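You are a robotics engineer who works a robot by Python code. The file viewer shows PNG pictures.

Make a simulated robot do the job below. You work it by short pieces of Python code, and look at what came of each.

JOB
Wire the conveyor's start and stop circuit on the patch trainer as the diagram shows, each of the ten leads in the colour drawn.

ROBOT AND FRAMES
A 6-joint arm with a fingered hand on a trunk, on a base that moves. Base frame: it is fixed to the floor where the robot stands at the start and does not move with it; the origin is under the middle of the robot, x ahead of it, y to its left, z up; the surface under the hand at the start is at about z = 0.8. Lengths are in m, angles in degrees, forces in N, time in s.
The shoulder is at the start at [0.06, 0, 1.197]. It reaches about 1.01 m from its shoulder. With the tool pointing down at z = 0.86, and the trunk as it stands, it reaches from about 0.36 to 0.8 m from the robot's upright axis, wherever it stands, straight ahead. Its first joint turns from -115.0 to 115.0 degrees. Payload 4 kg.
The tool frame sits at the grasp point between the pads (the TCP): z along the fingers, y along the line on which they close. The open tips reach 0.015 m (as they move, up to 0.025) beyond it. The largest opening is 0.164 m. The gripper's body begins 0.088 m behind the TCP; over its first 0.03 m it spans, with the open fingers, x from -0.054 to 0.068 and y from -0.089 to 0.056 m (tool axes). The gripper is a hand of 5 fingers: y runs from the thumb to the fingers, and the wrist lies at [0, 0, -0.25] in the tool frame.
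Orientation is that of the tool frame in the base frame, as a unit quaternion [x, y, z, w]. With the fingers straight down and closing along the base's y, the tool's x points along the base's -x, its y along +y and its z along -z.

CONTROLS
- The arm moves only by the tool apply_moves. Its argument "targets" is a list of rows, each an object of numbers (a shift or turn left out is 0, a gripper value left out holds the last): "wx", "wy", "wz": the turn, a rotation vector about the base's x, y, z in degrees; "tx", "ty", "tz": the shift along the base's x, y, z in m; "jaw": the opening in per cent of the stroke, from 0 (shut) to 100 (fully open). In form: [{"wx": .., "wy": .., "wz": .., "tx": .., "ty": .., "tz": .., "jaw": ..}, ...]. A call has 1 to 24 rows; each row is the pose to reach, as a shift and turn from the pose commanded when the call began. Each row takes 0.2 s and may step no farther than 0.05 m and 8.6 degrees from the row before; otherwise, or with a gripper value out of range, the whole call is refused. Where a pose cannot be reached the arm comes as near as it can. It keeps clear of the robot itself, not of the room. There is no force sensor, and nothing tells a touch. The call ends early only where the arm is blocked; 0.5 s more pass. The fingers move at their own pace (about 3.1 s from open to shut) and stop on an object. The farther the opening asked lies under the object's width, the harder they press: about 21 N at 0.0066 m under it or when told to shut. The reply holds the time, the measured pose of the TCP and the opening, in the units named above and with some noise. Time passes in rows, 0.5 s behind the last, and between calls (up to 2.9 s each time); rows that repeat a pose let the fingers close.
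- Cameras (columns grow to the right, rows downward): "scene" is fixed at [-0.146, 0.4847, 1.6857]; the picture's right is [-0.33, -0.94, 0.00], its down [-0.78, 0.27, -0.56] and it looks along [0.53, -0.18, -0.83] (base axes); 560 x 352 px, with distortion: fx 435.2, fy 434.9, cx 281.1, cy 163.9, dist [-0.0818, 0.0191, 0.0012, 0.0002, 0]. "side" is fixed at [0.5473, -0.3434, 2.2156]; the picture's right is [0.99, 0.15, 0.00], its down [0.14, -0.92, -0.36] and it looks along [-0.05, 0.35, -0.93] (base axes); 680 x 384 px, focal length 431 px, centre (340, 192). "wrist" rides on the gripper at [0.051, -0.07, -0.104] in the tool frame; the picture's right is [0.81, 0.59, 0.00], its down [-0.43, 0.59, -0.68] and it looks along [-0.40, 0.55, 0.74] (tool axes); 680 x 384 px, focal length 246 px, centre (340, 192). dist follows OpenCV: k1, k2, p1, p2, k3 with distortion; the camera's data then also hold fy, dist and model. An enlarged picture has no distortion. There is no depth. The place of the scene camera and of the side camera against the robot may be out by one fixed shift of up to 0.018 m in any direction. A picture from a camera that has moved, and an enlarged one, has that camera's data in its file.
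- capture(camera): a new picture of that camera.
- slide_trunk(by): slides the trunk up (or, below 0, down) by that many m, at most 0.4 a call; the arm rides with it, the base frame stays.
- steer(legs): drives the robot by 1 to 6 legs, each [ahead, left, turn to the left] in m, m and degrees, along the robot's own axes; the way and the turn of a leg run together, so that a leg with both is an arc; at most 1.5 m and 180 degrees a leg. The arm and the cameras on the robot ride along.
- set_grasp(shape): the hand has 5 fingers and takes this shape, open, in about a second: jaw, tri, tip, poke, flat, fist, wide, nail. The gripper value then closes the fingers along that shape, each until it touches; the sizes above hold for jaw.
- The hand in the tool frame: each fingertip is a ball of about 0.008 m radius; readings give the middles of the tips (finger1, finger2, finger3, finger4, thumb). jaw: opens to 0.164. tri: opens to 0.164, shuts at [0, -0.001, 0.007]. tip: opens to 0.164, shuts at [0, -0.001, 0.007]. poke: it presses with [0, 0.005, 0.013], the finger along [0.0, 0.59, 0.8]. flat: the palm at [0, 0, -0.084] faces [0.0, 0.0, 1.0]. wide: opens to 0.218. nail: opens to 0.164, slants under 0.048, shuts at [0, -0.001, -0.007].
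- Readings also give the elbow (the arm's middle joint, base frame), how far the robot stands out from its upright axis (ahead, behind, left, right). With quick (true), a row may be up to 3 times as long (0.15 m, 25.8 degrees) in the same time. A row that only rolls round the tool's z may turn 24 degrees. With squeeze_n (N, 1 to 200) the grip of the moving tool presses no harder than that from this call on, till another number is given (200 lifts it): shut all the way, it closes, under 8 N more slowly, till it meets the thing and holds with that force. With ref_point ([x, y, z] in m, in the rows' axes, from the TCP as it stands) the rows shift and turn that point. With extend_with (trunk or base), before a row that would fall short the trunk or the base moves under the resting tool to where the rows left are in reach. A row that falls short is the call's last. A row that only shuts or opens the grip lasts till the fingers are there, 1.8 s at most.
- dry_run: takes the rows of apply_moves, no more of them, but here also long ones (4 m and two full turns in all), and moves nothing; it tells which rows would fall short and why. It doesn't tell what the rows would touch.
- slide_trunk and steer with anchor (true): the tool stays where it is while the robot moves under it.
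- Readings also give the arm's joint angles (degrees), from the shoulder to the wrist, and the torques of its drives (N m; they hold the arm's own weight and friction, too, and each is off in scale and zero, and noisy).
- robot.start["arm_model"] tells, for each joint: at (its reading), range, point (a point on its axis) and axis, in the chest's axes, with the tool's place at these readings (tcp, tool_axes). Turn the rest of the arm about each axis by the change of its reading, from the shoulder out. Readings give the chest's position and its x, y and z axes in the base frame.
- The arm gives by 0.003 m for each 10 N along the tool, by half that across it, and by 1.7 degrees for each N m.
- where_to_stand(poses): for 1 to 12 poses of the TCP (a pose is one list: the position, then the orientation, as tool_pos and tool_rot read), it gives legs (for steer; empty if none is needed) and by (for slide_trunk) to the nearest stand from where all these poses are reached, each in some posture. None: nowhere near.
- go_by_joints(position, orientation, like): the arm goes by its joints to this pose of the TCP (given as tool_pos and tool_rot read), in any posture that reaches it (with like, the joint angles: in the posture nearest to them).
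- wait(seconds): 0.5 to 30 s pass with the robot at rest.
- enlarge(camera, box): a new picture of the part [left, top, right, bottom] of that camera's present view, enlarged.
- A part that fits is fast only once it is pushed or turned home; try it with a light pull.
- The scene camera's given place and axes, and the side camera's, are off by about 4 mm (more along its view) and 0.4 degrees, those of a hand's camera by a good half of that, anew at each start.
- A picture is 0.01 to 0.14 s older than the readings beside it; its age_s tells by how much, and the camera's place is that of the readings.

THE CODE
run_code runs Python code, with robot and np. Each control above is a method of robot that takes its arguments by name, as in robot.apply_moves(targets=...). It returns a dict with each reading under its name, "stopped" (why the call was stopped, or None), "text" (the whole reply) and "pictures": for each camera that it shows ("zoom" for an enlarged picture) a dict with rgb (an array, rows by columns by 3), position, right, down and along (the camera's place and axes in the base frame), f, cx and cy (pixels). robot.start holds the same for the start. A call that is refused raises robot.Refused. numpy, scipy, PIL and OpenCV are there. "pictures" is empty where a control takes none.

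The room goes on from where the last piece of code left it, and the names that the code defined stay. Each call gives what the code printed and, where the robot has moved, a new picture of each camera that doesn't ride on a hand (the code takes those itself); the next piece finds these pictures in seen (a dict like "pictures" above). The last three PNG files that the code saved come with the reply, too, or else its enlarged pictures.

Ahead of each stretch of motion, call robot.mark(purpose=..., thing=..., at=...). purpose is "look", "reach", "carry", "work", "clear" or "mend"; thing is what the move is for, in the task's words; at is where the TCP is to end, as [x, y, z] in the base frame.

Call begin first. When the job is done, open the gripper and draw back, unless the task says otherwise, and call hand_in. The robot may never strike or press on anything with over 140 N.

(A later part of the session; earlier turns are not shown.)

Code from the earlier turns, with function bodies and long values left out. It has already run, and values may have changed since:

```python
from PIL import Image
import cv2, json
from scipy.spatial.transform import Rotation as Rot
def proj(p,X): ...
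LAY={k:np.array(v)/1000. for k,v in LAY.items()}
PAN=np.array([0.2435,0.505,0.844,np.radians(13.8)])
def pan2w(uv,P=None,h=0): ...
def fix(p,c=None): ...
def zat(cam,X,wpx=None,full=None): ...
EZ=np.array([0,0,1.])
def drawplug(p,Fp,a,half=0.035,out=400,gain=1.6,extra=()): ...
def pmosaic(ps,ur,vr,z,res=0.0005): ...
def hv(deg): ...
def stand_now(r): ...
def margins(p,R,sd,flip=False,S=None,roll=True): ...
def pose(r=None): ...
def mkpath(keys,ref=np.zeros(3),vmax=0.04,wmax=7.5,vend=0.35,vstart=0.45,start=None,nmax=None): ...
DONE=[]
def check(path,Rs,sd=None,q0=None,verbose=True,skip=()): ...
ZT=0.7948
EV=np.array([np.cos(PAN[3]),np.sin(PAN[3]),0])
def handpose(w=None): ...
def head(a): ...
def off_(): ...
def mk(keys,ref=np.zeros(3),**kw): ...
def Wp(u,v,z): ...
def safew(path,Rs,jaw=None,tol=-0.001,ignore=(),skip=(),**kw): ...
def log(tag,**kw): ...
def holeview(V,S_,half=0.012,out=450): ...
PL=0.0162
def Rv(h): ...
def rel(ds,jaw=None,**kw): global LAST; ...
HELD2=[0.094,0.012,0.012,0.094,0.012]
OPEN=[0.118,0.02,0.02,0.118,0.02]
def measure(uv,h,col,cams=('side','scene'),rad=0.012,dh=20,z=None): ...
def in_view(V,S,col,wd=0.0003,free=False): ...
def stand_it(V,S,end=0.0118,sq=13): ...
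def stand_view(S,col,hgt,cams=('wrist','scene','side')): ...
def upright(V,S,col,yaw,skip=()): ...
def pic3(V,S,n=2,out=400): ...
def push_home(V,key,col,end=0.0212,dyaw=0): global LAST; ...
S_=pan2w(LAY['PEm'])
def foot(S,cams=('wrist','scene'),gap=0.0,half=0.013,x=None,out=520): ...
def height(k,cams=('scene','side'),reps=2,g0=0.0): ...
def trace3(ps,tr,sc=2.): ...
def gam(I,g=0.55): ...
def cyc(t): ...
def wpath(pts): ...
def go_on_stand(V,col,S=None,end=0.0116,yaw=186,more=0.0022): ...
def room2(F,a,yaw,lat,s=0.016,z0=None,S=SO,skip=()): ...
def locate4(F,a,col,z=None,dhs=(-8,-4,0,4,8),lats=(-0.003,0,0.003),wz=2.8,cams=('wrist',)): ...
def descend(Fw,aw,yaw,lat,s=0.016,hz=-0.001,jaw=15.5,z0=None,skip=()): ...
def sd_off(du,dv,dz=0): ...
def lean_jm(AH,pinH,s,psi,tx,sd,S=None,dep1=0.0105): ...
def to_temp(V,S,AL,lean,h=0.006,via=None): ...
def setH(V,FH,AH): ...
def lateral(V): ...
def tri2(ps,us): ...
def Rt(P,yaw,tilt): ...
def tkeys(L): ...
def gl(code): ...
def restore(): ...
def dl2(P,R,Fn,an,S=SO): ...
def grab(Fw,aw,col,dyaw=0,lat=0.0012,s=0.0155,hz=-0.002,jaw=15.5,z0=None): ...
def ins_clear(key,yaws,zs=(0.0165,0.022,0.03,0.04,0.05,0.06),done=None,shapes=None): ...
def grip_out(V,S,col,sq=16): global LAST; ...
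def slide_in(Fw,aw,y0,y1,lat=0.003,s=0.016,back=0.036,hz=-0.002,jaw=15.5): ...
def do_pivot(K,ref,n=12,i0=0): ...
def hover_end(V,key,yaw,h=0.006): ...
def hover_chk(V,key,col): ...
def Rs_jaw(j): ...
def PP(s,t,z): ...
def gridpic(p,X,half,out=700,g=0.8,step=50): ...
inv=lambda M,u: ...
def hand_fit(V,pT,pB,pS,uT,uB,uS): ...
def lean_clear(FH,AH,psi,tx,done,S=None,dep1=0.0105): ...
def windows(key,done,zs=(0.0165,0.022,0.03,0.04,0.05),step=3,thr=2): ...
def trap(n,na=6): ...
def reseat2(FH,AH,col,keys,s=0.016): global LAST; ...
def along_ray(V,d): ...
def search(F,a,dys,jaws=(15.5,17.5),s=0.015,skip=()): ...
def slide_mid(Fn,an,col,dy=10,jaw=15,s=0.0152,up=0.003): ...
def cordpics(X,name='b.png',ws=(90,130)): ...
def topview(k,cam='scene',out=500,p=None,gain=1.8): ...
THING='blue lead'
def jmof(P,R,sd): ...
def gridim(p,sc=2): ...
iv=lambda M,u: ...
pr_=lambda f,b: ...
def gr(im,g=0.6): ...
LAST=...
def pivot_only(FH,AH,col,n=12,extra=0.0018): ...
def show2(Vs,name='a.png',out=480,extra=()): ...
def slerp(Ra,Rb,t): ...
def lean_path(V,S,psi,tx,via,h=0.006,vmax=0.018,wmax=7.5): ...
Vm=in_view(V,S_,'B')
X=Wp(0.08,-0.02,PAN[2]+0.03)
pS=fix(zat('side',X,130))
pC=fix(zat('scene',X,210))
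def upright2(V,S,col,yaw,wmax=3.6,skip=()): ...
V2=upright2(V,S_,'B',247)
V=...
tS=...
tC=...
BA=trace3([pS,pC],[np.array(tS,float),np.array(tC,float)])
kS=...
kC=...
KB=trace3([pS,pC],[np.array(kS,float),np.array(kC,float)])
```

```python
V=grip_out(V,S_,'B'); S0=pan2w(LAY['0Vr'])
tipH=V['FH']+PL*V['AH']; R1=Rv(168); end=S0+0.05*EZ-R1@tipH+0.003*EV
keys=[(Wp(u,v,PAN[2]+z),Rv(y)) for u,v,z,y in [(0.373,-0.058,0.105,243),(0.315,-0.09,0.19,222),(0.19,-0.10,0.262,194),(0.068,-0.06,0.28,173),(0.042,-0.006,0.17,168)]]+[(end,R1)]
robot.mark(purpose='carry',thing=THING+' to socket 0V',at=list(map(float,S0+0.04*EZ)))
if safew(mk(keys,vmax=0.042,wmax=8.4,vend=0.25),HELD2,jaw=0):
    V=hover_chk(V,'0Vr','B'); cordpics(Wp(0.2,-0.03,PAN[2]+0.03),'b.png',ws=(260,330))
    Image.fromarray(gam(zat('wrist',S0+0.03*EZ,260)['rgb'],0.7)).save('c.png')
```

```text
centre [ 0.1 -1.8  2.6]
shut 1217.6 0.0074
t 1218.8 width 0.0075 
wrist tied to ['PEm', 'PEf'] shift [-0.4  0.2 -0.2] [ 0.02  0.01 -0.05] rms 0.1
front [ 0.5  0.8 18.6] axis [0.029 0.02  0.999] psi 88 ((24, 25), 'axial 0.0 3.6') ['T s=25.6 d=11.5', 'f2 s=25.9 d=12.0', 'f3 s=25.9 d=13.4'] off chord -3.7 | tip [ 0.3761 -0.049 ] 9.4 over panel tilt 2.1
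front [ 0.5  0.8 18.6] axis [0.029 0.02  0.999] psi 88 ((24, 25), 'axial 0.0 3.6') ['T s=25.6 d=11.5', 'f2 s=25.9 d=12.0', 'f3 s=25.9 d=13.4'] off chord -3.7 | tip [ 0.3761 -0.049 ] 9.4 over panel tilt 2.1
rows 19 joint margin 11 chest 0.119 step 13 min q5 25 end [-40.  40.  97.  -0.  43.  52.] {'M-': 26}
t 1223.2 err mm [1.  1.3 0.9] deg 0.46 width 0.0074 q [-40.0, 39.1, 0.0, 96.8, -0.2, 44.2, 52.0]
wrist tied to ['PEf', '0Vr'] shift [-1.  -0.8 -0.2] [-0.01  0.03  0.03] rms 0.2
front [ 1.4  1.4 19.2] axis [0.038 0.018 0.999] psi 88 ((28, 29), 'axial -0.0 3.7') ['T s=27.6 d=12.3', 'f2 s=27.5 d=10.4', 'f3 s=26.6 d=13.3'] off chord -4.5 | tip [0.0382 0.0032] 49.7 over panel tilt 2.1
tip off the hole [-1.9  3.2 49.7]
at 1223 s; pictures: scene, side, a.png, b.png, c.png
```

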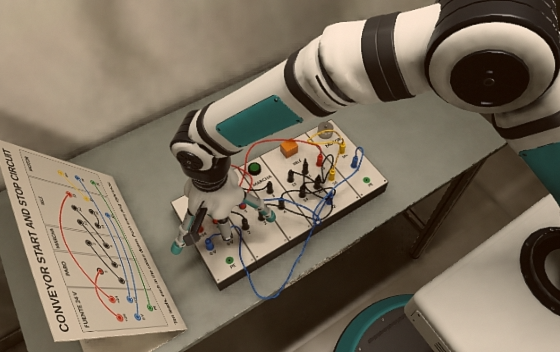

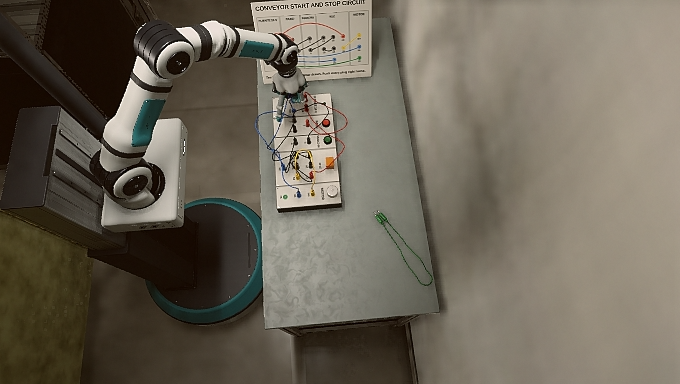

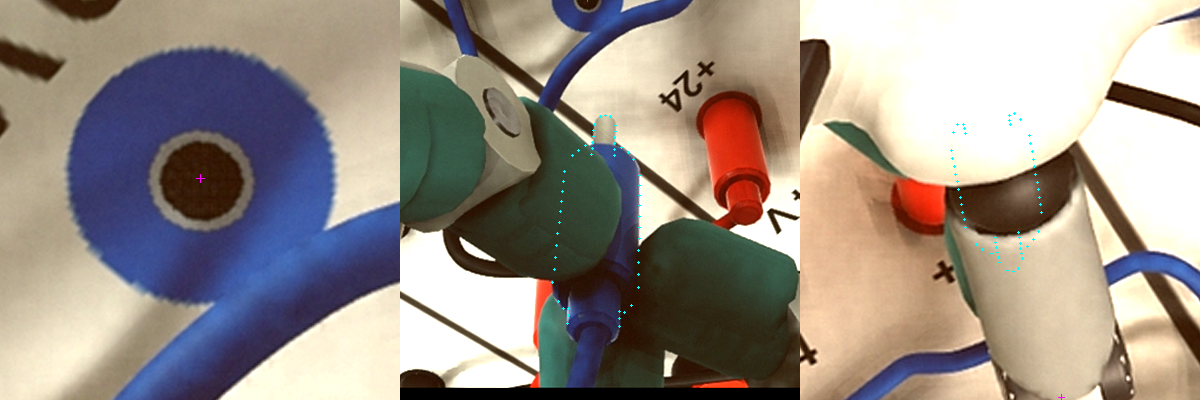

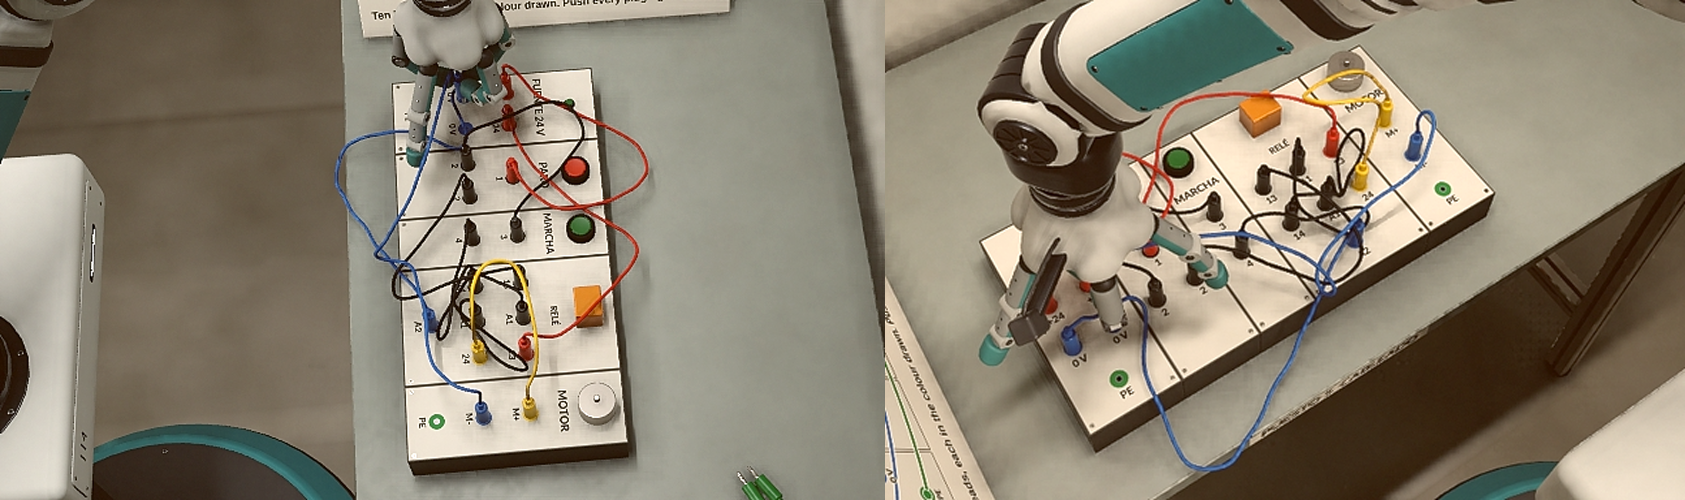

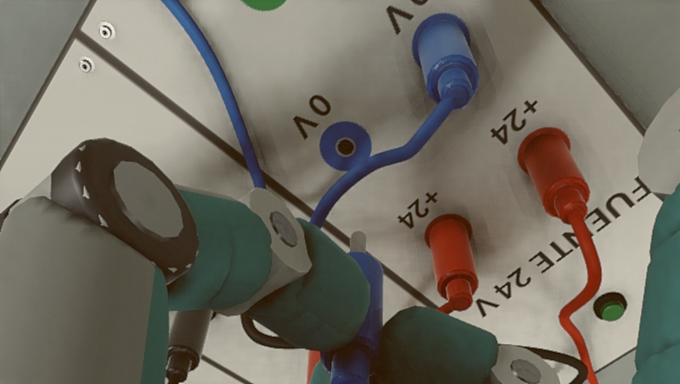

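```python
T=V['F']+PL*V['a']; d=S0-T
ds=[d*[0.6,0,0]-0.006*EZ+0.0005*EV,d+0.033*EZ+0.0035*EV,d+0.022*EZ+0.003*EV,d+0.013*EZ+0.0005*EV,d+0.008*EZ,d+0.0055*EZ]
ds[0]=(d+0.043*EZ+0.0035*EV)
o=V['ph']; print(check([(o+x,V['R']) for x in ds],HELD2)['worst']['2l'])
rel(ds,jaw=0); V=hover_chk(V,'0Vr','B'); log('hover')
Image.fromarray(gam(zat('wrist',S0+0.02*EZ,260)['rgb'],0.7)).save('c.png'); ins_clear('0Vr',(165,167,168,169,171))
print('yaw',head(V['R'][:,0]))
```

```text
rows 6 joint margin 38 chest 0.248 step 1 min q5 39 end [-40.  44.  96.  -0.  39.  52.] {'panel': 28, '0Vl': 23, '+24r': 12, '2l': 16, '1': 26, '+24l': 19}
0.016015748074576334
t 1224.6 width 0.0074 
wrist tied to ['PEf', '0Vr'] shift [-1.2 -0.3  0.7] [-0.01  0.01 -0.01] rms 0.1
front [ 1.5  1.2 19.7] axis [0.042 0.009 0.999] psi 88 ((26, 26), 'axial -0.0 2.4') ['T s=28.0 d=12.4', 'f2 s=28.1 d=10.3', 'f3 s=27.2 d=13.3'] off chord -4.6 | tip [ 0.0404 -0.0001] 4.6 over panel tilt 2.1
tip off the hole [ 0.3 -0.1  4.6]
hover tips R [99.9 11.3 13.7 94.  11.4] z [ 3.7 -8.7 -7.2  5.1 -8.2] az [ -18.   54.  128. -162.  -88.] tq [0.13, -23.53, -0.78, -5.7, 0.15, -0.21, 0.02]
165 [('held', {'panel': (3.3, [-89, -29, 3]), '+24r': (4.0, [23, 32, -20]), '+24l': (7.3, [33, 45, -36])}), ('open', {'+24r': (2.0, [23, 32, -13]), '1': (6.0, [-36, 50, -38]), '+24l': (7.9, [32, 44, -30])})]
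167 [('held', {'panel': (3.3, [-89, -29, 3]), '+24r': (5.1, [23, 32, -20]), '+24l': (5.4, [33, 45, -36])}), ('open', {'+24r': (3.3, [23, 32, -13]), '1': (6.6, [-36, 50, -38]), '+24l': (6.0, [32, 44, -30])})]
168 [('held', {'panel': (3.3, [-89, -29, 3]), '+24r': (5.7, [23, 32, -20]), '+24l': (4.5, [33, 45, -36])}), ('open', {'+24r': (4.0, [23, 32, -13]), '1': (7.0, [-36, 50, -38]), '+24l': (5.1, [32, 44, -30])})]
169 [('held', {'panel': (3.3, [-89, -29, 3]), '+24r': (6.3, [23, 32, -20]), '+24l': (3.6, [33, 45, -36])}), ('open', {'+24r': (4.7, [23, 32, -13]), '1': (7.5, [-36, 50, -38]), '+24l': (4.1, [36, 50, -38])})]
171 [('held', {'panel': (3.3, [-89, -29, 3]), '+24r': (7.6, [23, 32, -20]), '+24l': (1.8, [33, 45, -36])}), ('open', {'+24r': (6.0, [23, 32, -13]), '+24l': (2.2, [36, 50, -38])})]
yaw 167.8048393903798
at 1225 s; pictures: scene, side, a.png, c.png
```

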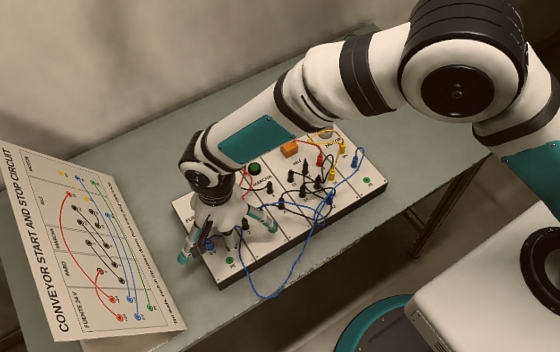

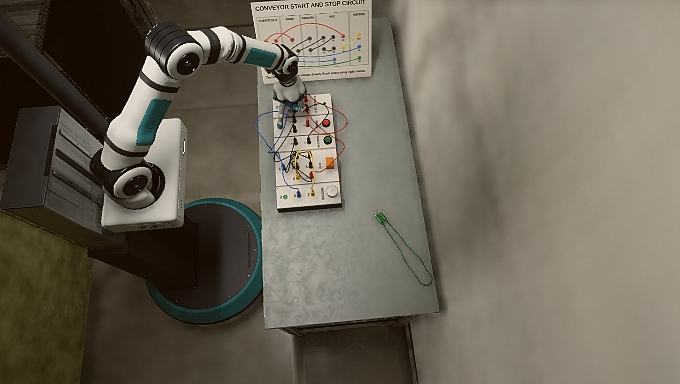

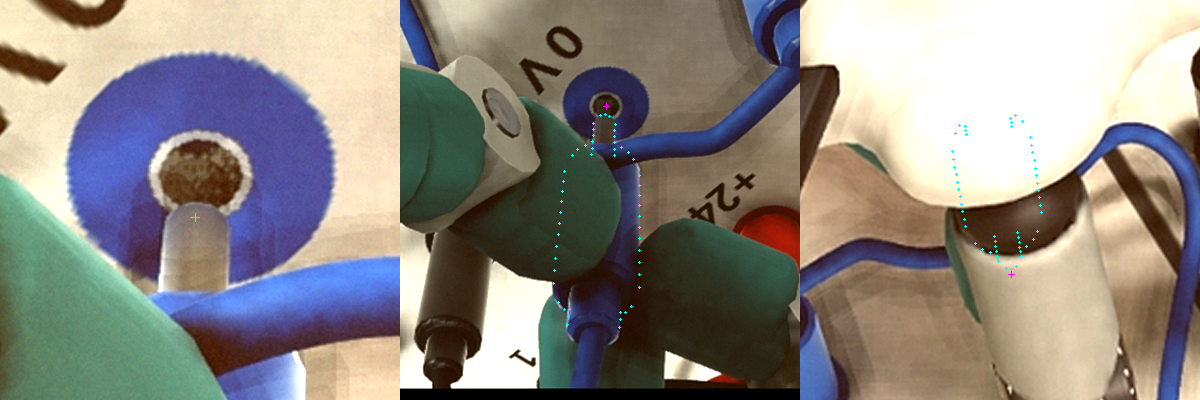

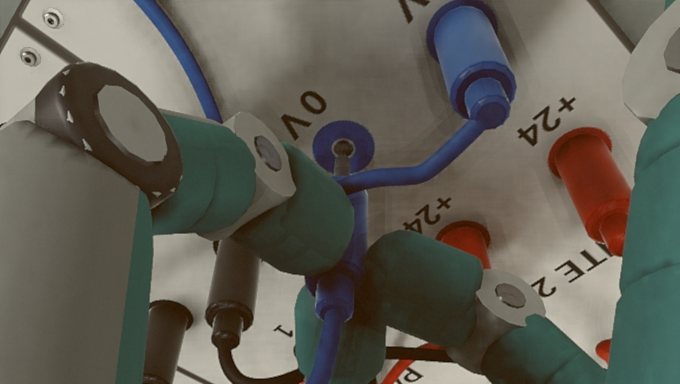

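```python
T=V['F']+PL*V['a']; z0=V['ph'][2]-(T-S0)[2]-0.025
V=push_home(V,'0Vr','B',0.025); print('arm gave %.1f mm'%((V['ph'][2]-z0)*1000)); log('pushed')
Image.fromarray(foot(S0,out=450)).save('b.png'); cordpics(Wp(0.07,-0.0,PAN[2]+0.03),'c.png',ws=(110,170))
```

```text
t 1226.7 width 0.0085 
wrist tied to ['PEf'] shift [-2.1  0.9 -0.5] [ 0.01  0.02 -0.  ] rms 0.0
front [-0.2  1.2 18. ] axis [-0.    -0.005  1.   ] psi 90 (18, 18) ['T s=26.1 d=12.7', 'f2 s=27.1 d=10.4', 'f3 s=26.4 d=12.4'] off chord -3.6 | tip [ 0.0401 -0.    ] -17.2 over panel tilt 0.1
gap under the body -1.0 mm, hand over panel 17.0
[0.58, -13.84, -1.33, -0.77, 0.09, -0.31, 0.02]
arm gave 6.1 mm
pushed tips R [99.9 11.3 13.6 94.  11.4] z [ 3.7 -9.1 -8.4  5.1 -8.2] az [ -18.   52.  123. -162.  -88.] tq [0.58, -13.84, -1.33, -0.77, 0.09, -0.31, 0.02]
at 1227 s; pictures: scene, side, a.png, b.png, c.png
```

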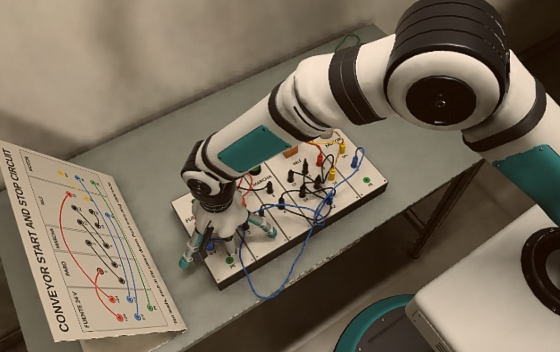

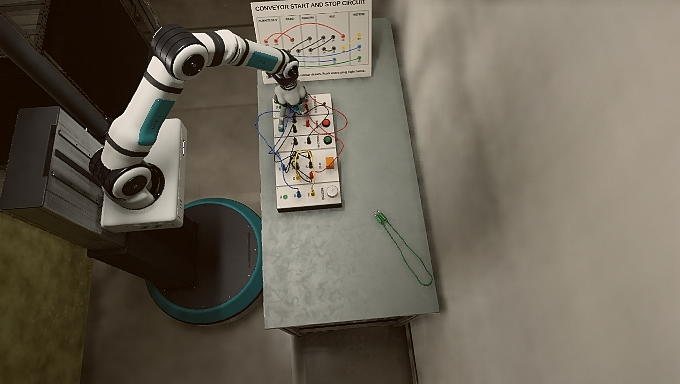

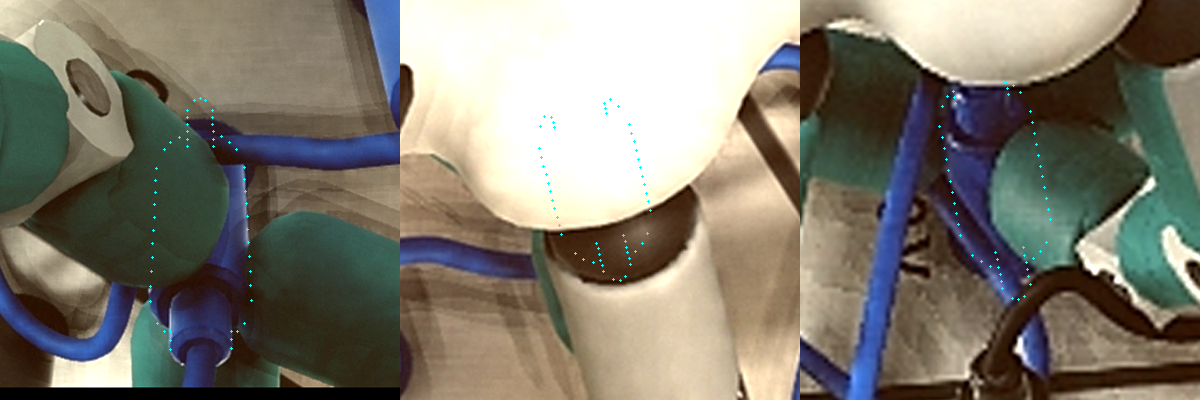

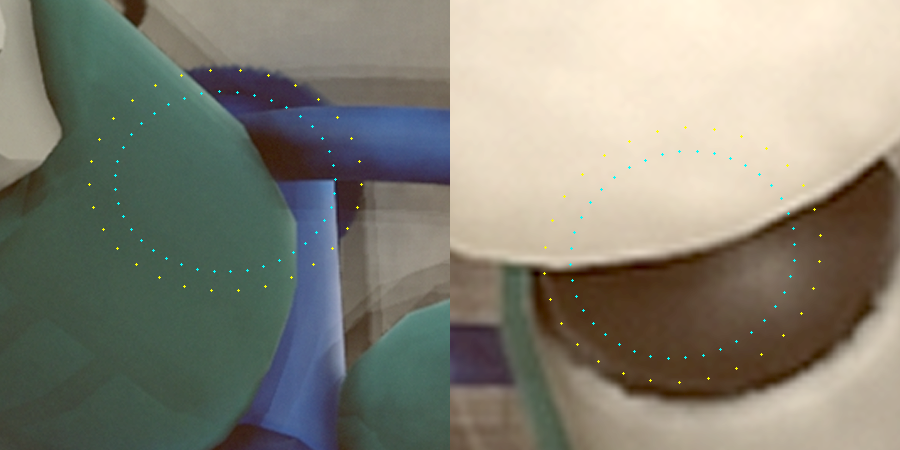

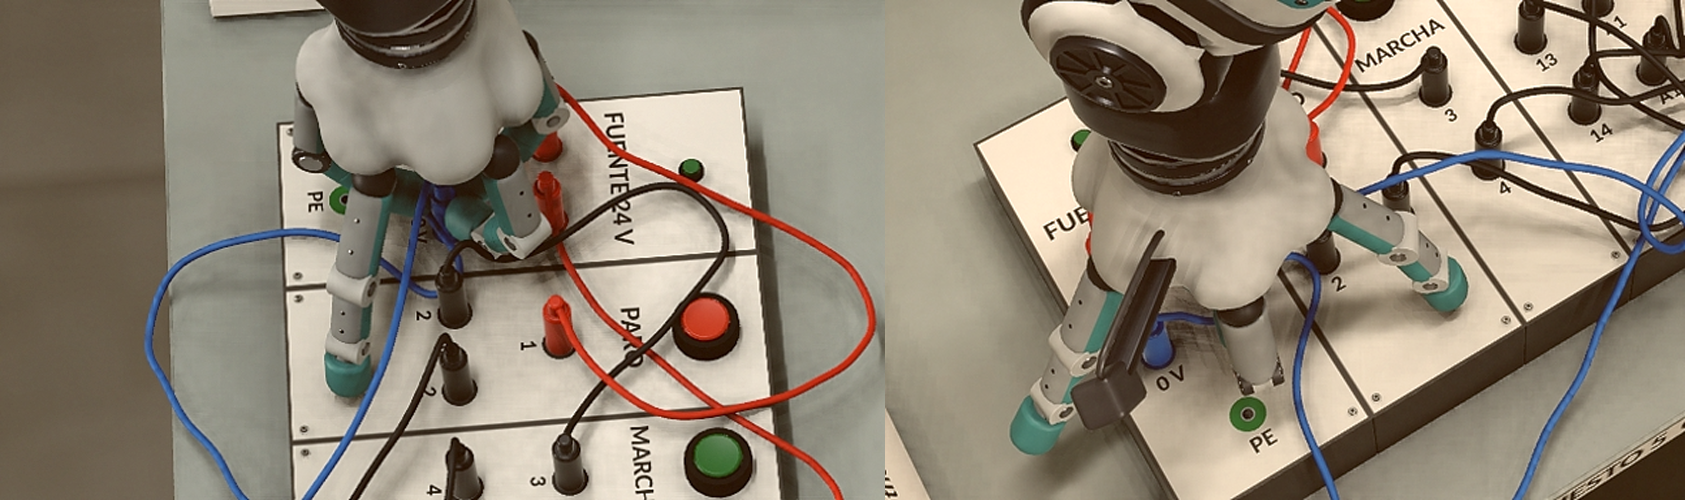

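```python
robot.mark(purpose='clear',thing='blue lead in socket 0V',at=list(map(float,S0+0.13*EZ-0.025*EV)))
ds=[0.002*EZ,0.005*EZ,0.009*EZ,0.020*EZ,0.038*EZ-0.002*EV,0.058*EZ-0.012*EV,0.085*EZ-0.022*EV,0.115*EZ-0.026*EV]
rel(ds,jaw=15.5,squeeze_n=3); log('out'); DONE.append('0Vr')
cordpics(Wp(0.16,-0.02,PAN[2]+0.04),'b.png',ws=(220,300))
Image.fromarray(foot(S0,out=450)).save('a.png')
```

```text
t 1228.8 width 0.0254 
out tips R [118.3  20.4  20.3 118.5  20.6] z [-10.9  -7.1  -7.2 -11.1  -6.9] az [ -17.   53.  126. -162.  -89.] tq [-0.37, -21.07, -0.7, -6.14, 0.17, -0.04, 0.09]
at 1229 s; pictures: scene, side, b.png, a.png
```

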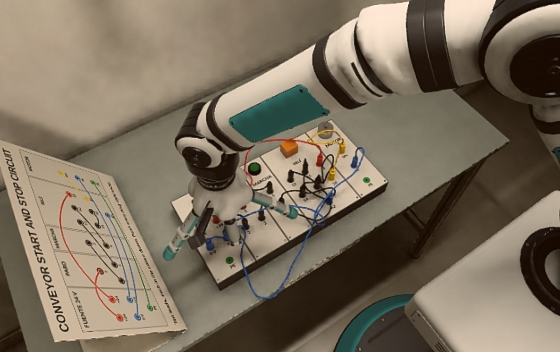

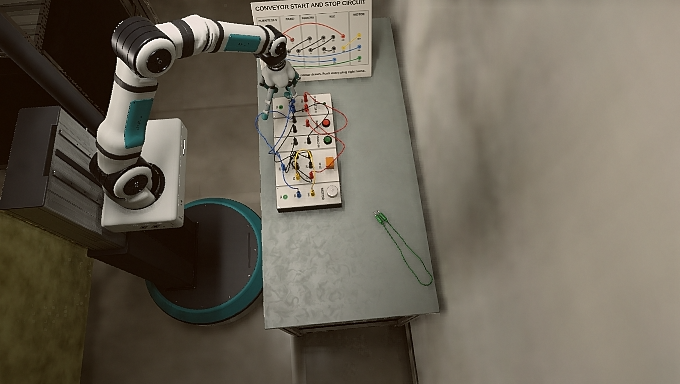

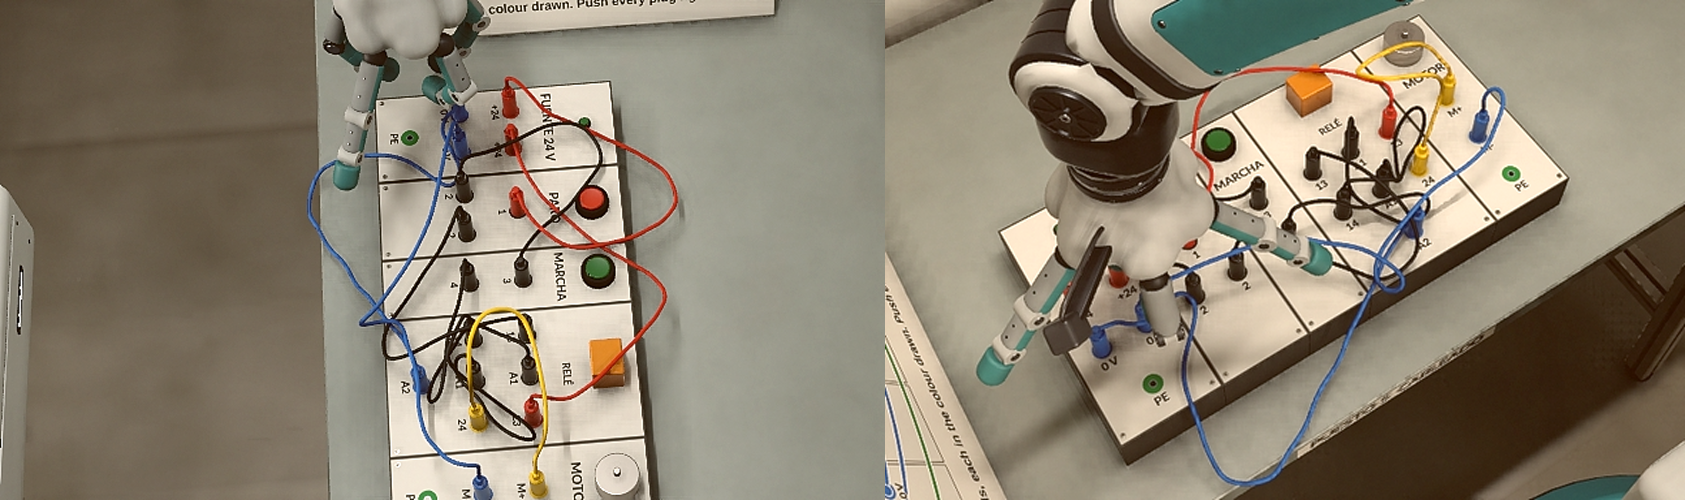

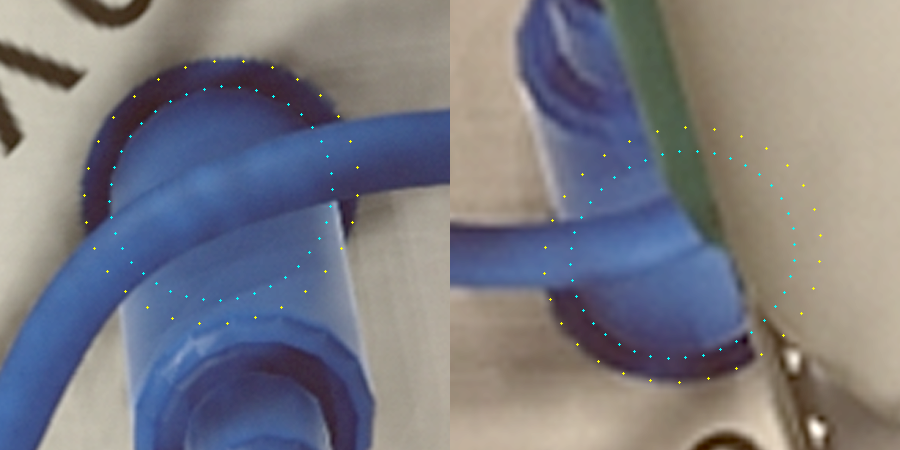

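```python
THING='green lead'
for k in ('M+','M-','24','23','A2','A1l','A1u','13','14'): print(k,[round(float(height(k)[0]),2) for _ in range(2)],np.round(height(k)[1],1))
ims=[]
Fg1,ag1,im=measure((0.463,0.281),-145,'G',rad=0.004,dh=10); ims.append(im)
Fg2,ag2,im=measure((0.471,0.266),-152,'G',rad=0.004,dh=10); ims.append(im)
Image.fromarray(np.vstack(ims)).save('a.png')
X=Wp(0.33,0.02,PAN[2]+0.07); pS=fix(zat('side',X,90)); pC=fix(zat('scene',X,140))
Image.fromarray(gridim(pS)).save('b.png'); Image.fromarray(gridim(pC)).save('c.png')
```

```text
M+ [0.06, 0.04] [-0.8 -0.1]
M- [-0.41, -0.4] [-0.3  0. ]
24 [-1.07, -1.08] [ 0.2 -0.3]
23 [-0.52, -0.5] [-0.1 -0. ]
A2 [-0.48, -0.46] [-0.1 -0. ]
A1l [0.02, 0.02] [-0.3 -0. ]
A1u [-0.33, -0.32] [0.  0.2]
13 [-0.37, -0.37] [ 0. -0.]
14 [-0.29, -0.27] [-0.5  0.2]
plug [0.4519 0.2714] heading -145 (43, 52) [0.83, 0.0] 1
plug [0.4579 0.2586] heading -152 (42, 52) [0.85, 0.0] 1
at 1229 s; pictures: a.png, b.png, c.png
```

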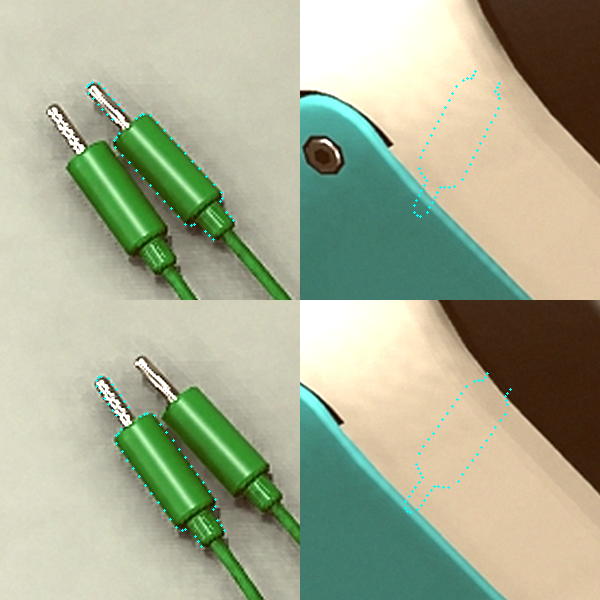

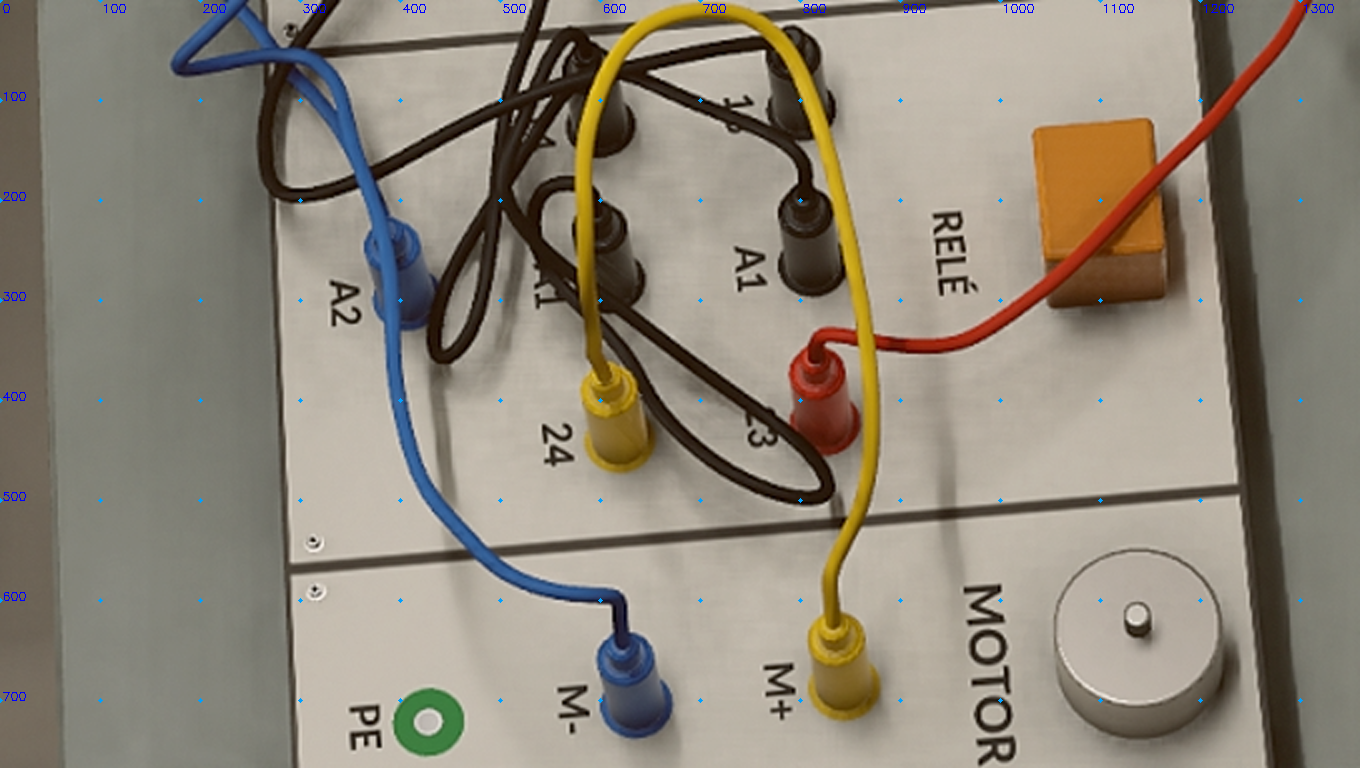

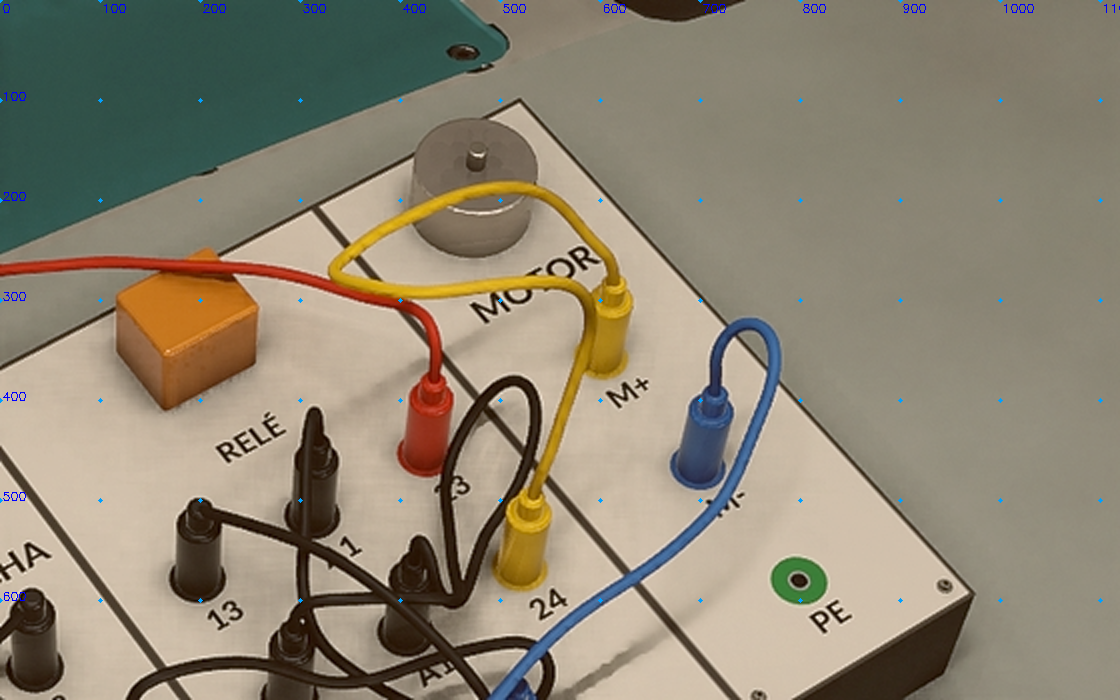

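```python
SP=pan2w(LAY['M+'])
robot.mark(purpose='mend',thing='yellow lead: push the plug fully home in socket M+',at=list(map(float,SP+0.03*EZ)))
keys=[(Wp(u,v,PAN[2]+z),Rv(y)) for u,v,z,y in [(0.115,-0.02,0.18,186),(0.265,0.02,0.195,226),(0.363,0.043,0.165,252),(0.376,0.047,0.105,255)]]+[(SP+0.046*EZ,Rv(255))]
if safew(mk(keys,vmax=0.045,wmax=8.4,vend=0.25,vstart=0.4),OPEN,jaw=15,skip=('M+',)):
    V=stand_view(SP,'Y',0.0003); Image.fromarray(pic3(V,SP)).save('a.png'); cordpics(Wp(0.36,0.03,PAN[2]+0.06),ws=(110,160)); Image.fromarray(foot(SP,out=450)).save('c.png')
```

```text
rows 15 joint margin 32 chest 0.209 step 12 min q5 31 end [ -3.  35. 113.   0.  31. -73.] {'23': 21, '24': 29}
t 1232.3 err mm [-2.4  3.3  2.2] deg 0.22 width 0.0251 q [-3.4, 33.7, 0.0, 114.2, -0.1, 32.1, -71.9]
wrist tied to ['PEf'] shift [0.9 0.3 0.1] [ 0.01 -0.01 -0.04] rms 0.0
front [-1.5 -2.1 49. ] axis [ 0.002 -0.     1.   ] psi 90 (15, 16) ['T s=55.9 d=18.7', 'f2 s=56.1 d=23.1', 'f3 s=56.2 d=21.2'] off chord -3.9 | tip [0.3761 0.0473] -16.1 over panel tilt 0.1
at 1232 s; pictures: scene, side, a.png, b.png, c.png
```

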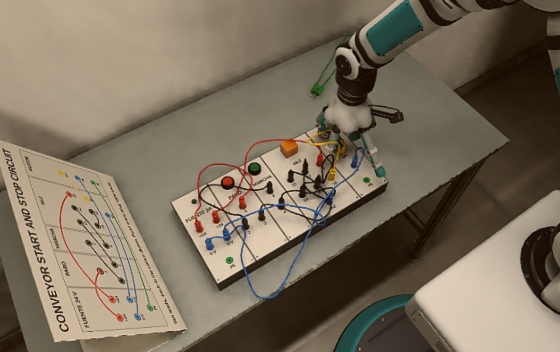

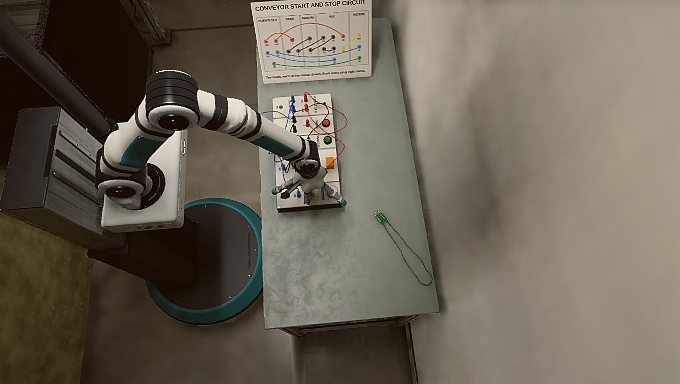

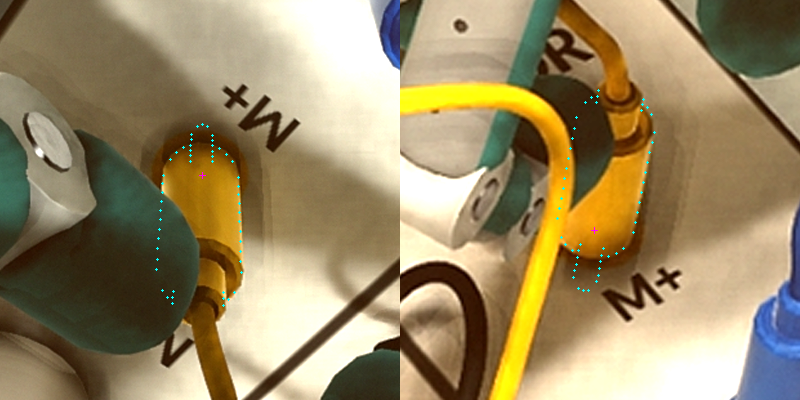

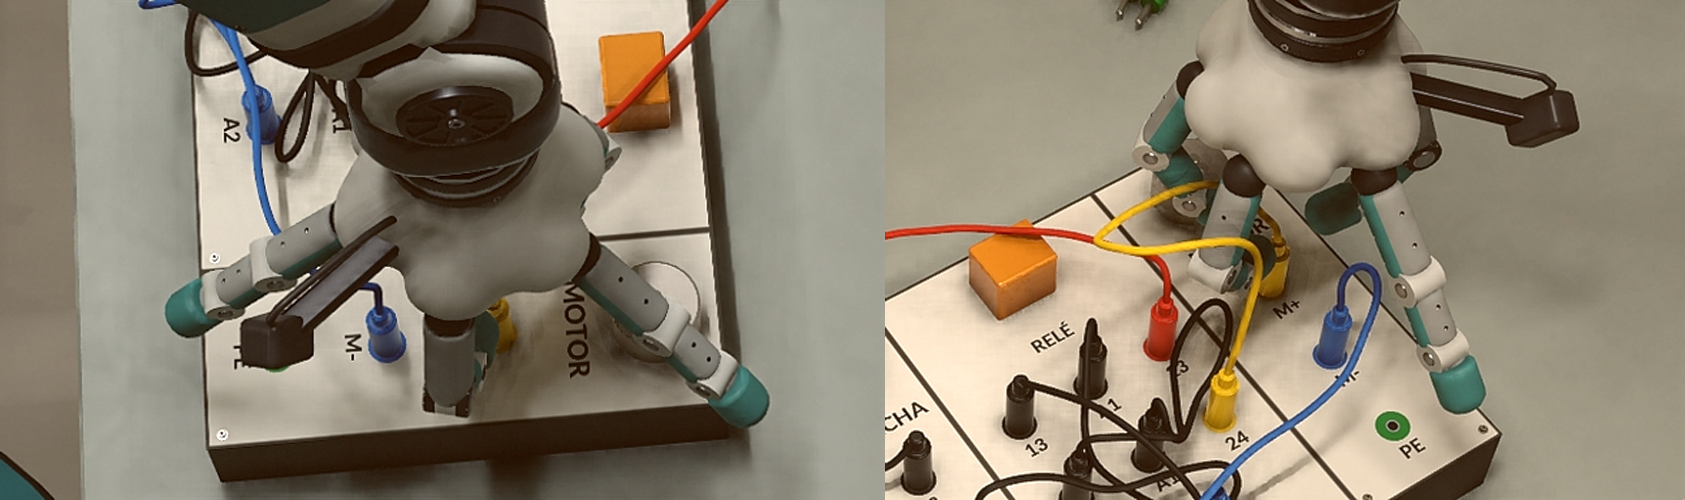

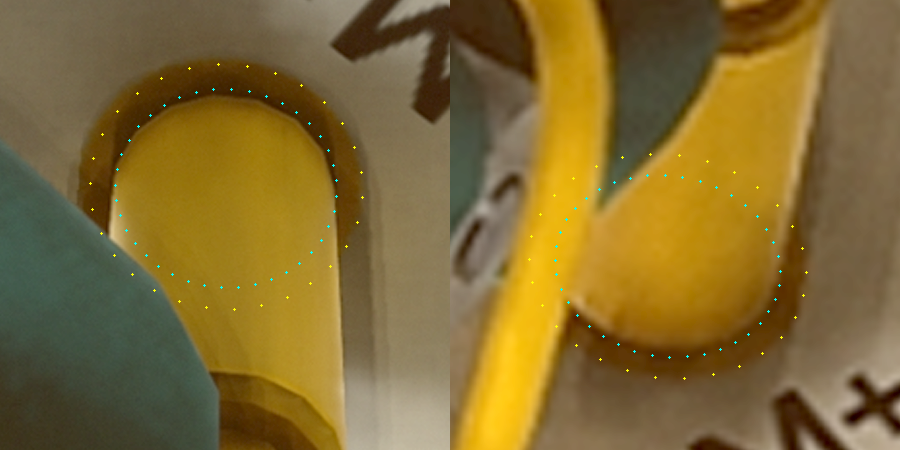

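```python
x=V['x']; ph,R=handpose(); d=SP+0.0298*EZ-(ph+x[:3]); print(np.round(d*1000,1)); tq=LAST['joint torques']
rel([d*[1,1,0.55],d,d,d-0.003*EZ,d-0.006*EZ,d-0.009*EZ],jaw=[15,15,0,0,0,0],squeeze_n=21)
ph,R=handpose(); print('hand over panel %.1f'%((ph[2]+x[2]-PAN[2])*1000),tq); log('press')
Image.fromarray(foot(SP,out=450)).save('a.png')
```

```text
[  1.4  -2.1 -19.3]
t 1235.2 width 0.0085 
hand over panel 25.8 [-0.65, -20.36, -0.99, -4.3, -0.07, -0.08, 0.08]
press tips R [109.6  12.7  12.4 106.1  10.3] z [-3.4 -7.8 -8.1 -1.  -8.8] az [ -18.   53.  127. -162.  -89.] tq [0.28, -10.03, -0.84, 0.4, -0.04, -0.31, -0.05]
at 1235 s; pictures: scene, side, a.png
```

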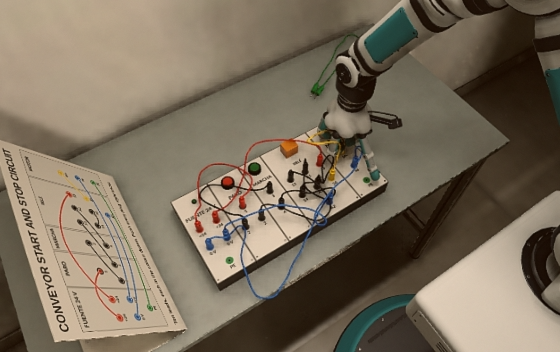

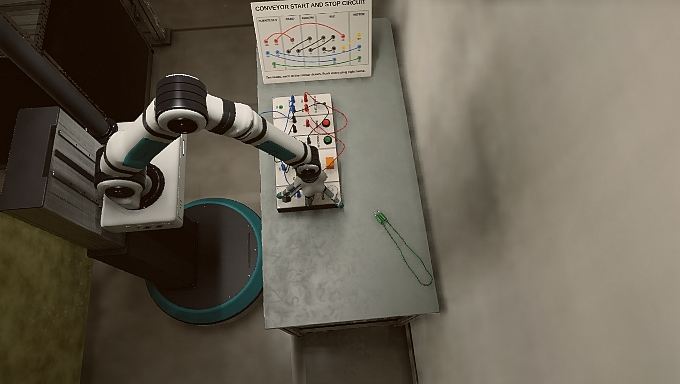

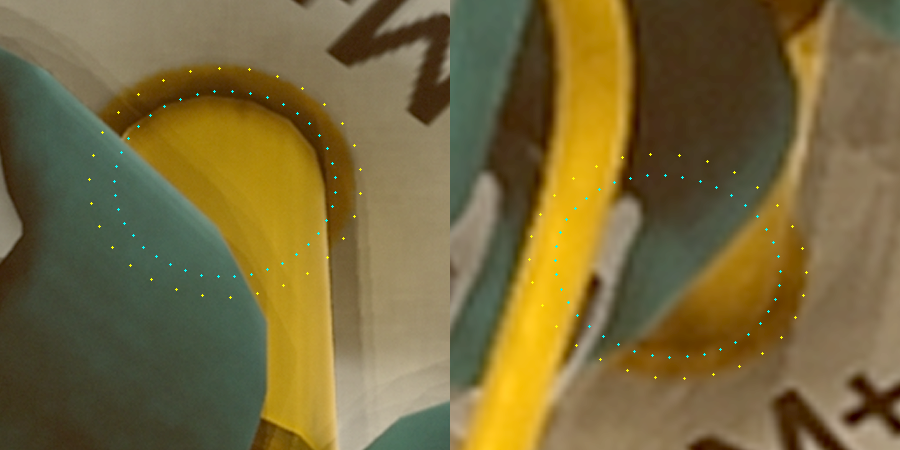

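```python
ts=[zat('side',Wp(0.51,0.30,ZT),90)]
Image.fromarray(pmosaic(ts,(0.41,0.63),(0.21,0.40),ZT+0.002,0.0002)).save('a.png')
sd=stand_now(LAST)
for P in ((0.523,0.285),(0.52,0.27),(0.545,0.245),(0.495,0.22)):
    for z in (0,0.03,0.07): print(P,z,[None if m[0] is None else np.round(m[0]) for m in [margins(Wp(P[0],P[1],ZT+z)-off_(),Rv(208),sd)]])
```

```text
(0.523, 0.285) 0 [array([  9.,  81.,  38.,   0.,  61., -38.])]
(0.523, 0.285) 0.03 [array([  9.,  77.,  41.,   0.,  62., -38.])]
(0.523, 0.285) 0.07 [array([  9.,  72.,  44.,   0.,  64., -38.])]
(0.52, 0.27) 0 [array([  9.,  77.,  46.,   0.,  57., -38.])]
(0.52, 0.27) 0.03 [array([  9.,  73.,  49.,   0.,  58., -38.])]
(0.52, 0.27) 0.07 [array([  9.,  69.,  51.,   0.,  60., -38.])]
(0.545, 0.245) 0 [array([ 12.,  72.,  55.,   0.,  52., -40.])]
(0.545, 0.245) 0.03 [array([ 12.,  69.,  57.,   0.,  54., -40.])]
(0.545, 0.245) 0.07 [array([ 12.,  64.,  60.,   0.,  56., -40.])]
(0.495, 0.22) 0 [array([  8.,  67.,  67.,   0.,  46., -36.])]
(0.495, 0.22) 0.03 [array([  8.,  63.,  69.,   0.,  48., -36.])]
(0.495, 0.22) 0.07 [array([  8.,  59.,  71.,   0.,  51., -36.])]
at 1235 s; pictures: a.png
```

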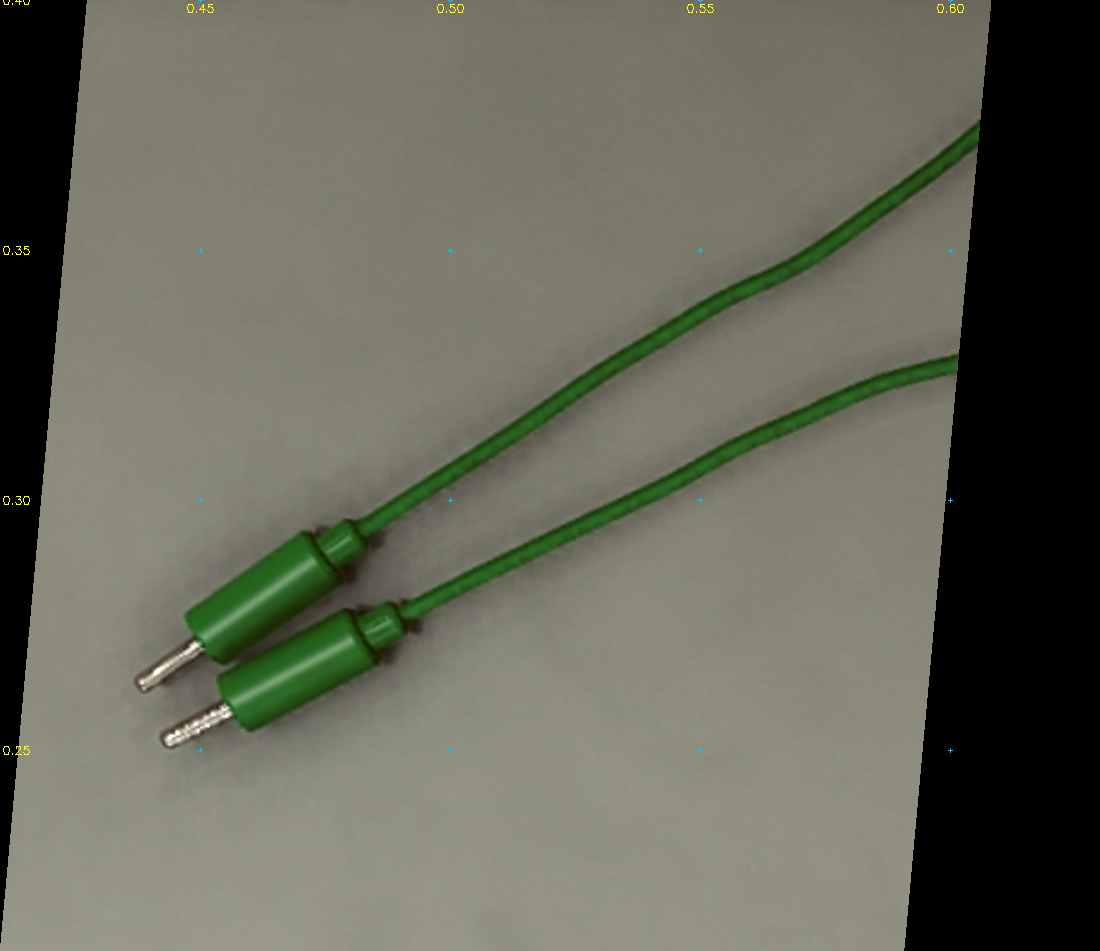

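```python
robot.mark(purpose='clear',thing='yellow lead in socket M+',at=list(map(float,SP+0.09*EZ)))
rel([0.003*EZ,0.006*EZ,0.012*EZ,0.028*EZ,0.05*EZ,0.075*EZ],jaw=15.5,squeeze_n=3); log('up')
PG=Wp(0.5245,0.2888,ZT); RG=Rv(211)
robot.mark(purpose='reach',thing=THING+': part its two plugs',at=list(map(float,PG)))
keys=[(Wp(0.39,0.055,PAN[2]+0.125),Rv(252)),(Wp(0.45,0.14,PAN[2]+0.115),Rv(234)),(Wp(0.51,0.26,PAN[2]+0.04),Rv(214)),(PG+0.045*EZ,RG),(PG+0.02*EZ,RG)]
if safew(mk(keys,vmax=0.045,wmax=8.4,vend=0.25,vstart=0.5),OPEN,jaw=15.5):
    Fw2,aw2=locate4(Fg2,ag2,'G',dhs=(-3,0,3),lats=(-0.001,0.001)); Fw1,aw1=locate4(Fg1,ag1,'G',dhs=(-3,0,3),lats=(-0.001,0.001))
    w=fix(zat('wrist',PG+0.012*hv(211),280)); ph,R=handpose(); im=np.ascontiguousarray(gam(w['rgb'],0.6)); print(np.round((ph-PG)*1000,1))
    for t in np.array(LAST['fingertips'])[[1,2,4]]:
        C=ph+R@t; C[2]=ZT+0.002
        for th in np.linspace(0,6.28,20): u=proj(w,C+0.007*hv(np.degrees(th))); cv2.circle(im,(int(u[0]),int(u[1])),1,(0,255,255),-1)
    Image.fromarray(im).resize((1360,768)).save('b.png')
for k in ('M+','24','0Vr'): print(k,np.round(height(k)[0],2))
```

```text
t 1237.0 width 0.0261 
up tips R [116.1  20.8  21.1 119.3  21. ] z [ -7.9  -6.9  -6.9 -11.3  -8.5] az [ -18.   55.  125. -162.  -90.] tq [-0.39, -18.27, -1.23, -4.81, 0.12, 0.08, 0.05]
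rows 11 joint margin 16 chest 0.219 step 12 min q5 39 end [ 10.  80.  38.   0.  62. -41.] {'table': 16}
t 1240.8 err mm [0.8 2.1 0.1] deg 0.27 width 0.0261 q [9.5, 78.9, 0.0, 38.8, -0.1, 62.3, -40.5]
[0.4588 0.2587] heading -152 (43, 43) 6.7 in hand [74.2  6.8 12.9] [ 1.    0.05 -0.  ]
[0.4528 0.2716] heading -146 (30, 35) 6.1 in hand [72.7 21.  12.9] [ 1.   -0.07 -0.  ]
[ 2.3 -1.  19.5]
M+ -1.68
24 -1.69
0Vr 0.01
at 1241 s; pictures: scene, side, a.png, b.png
```

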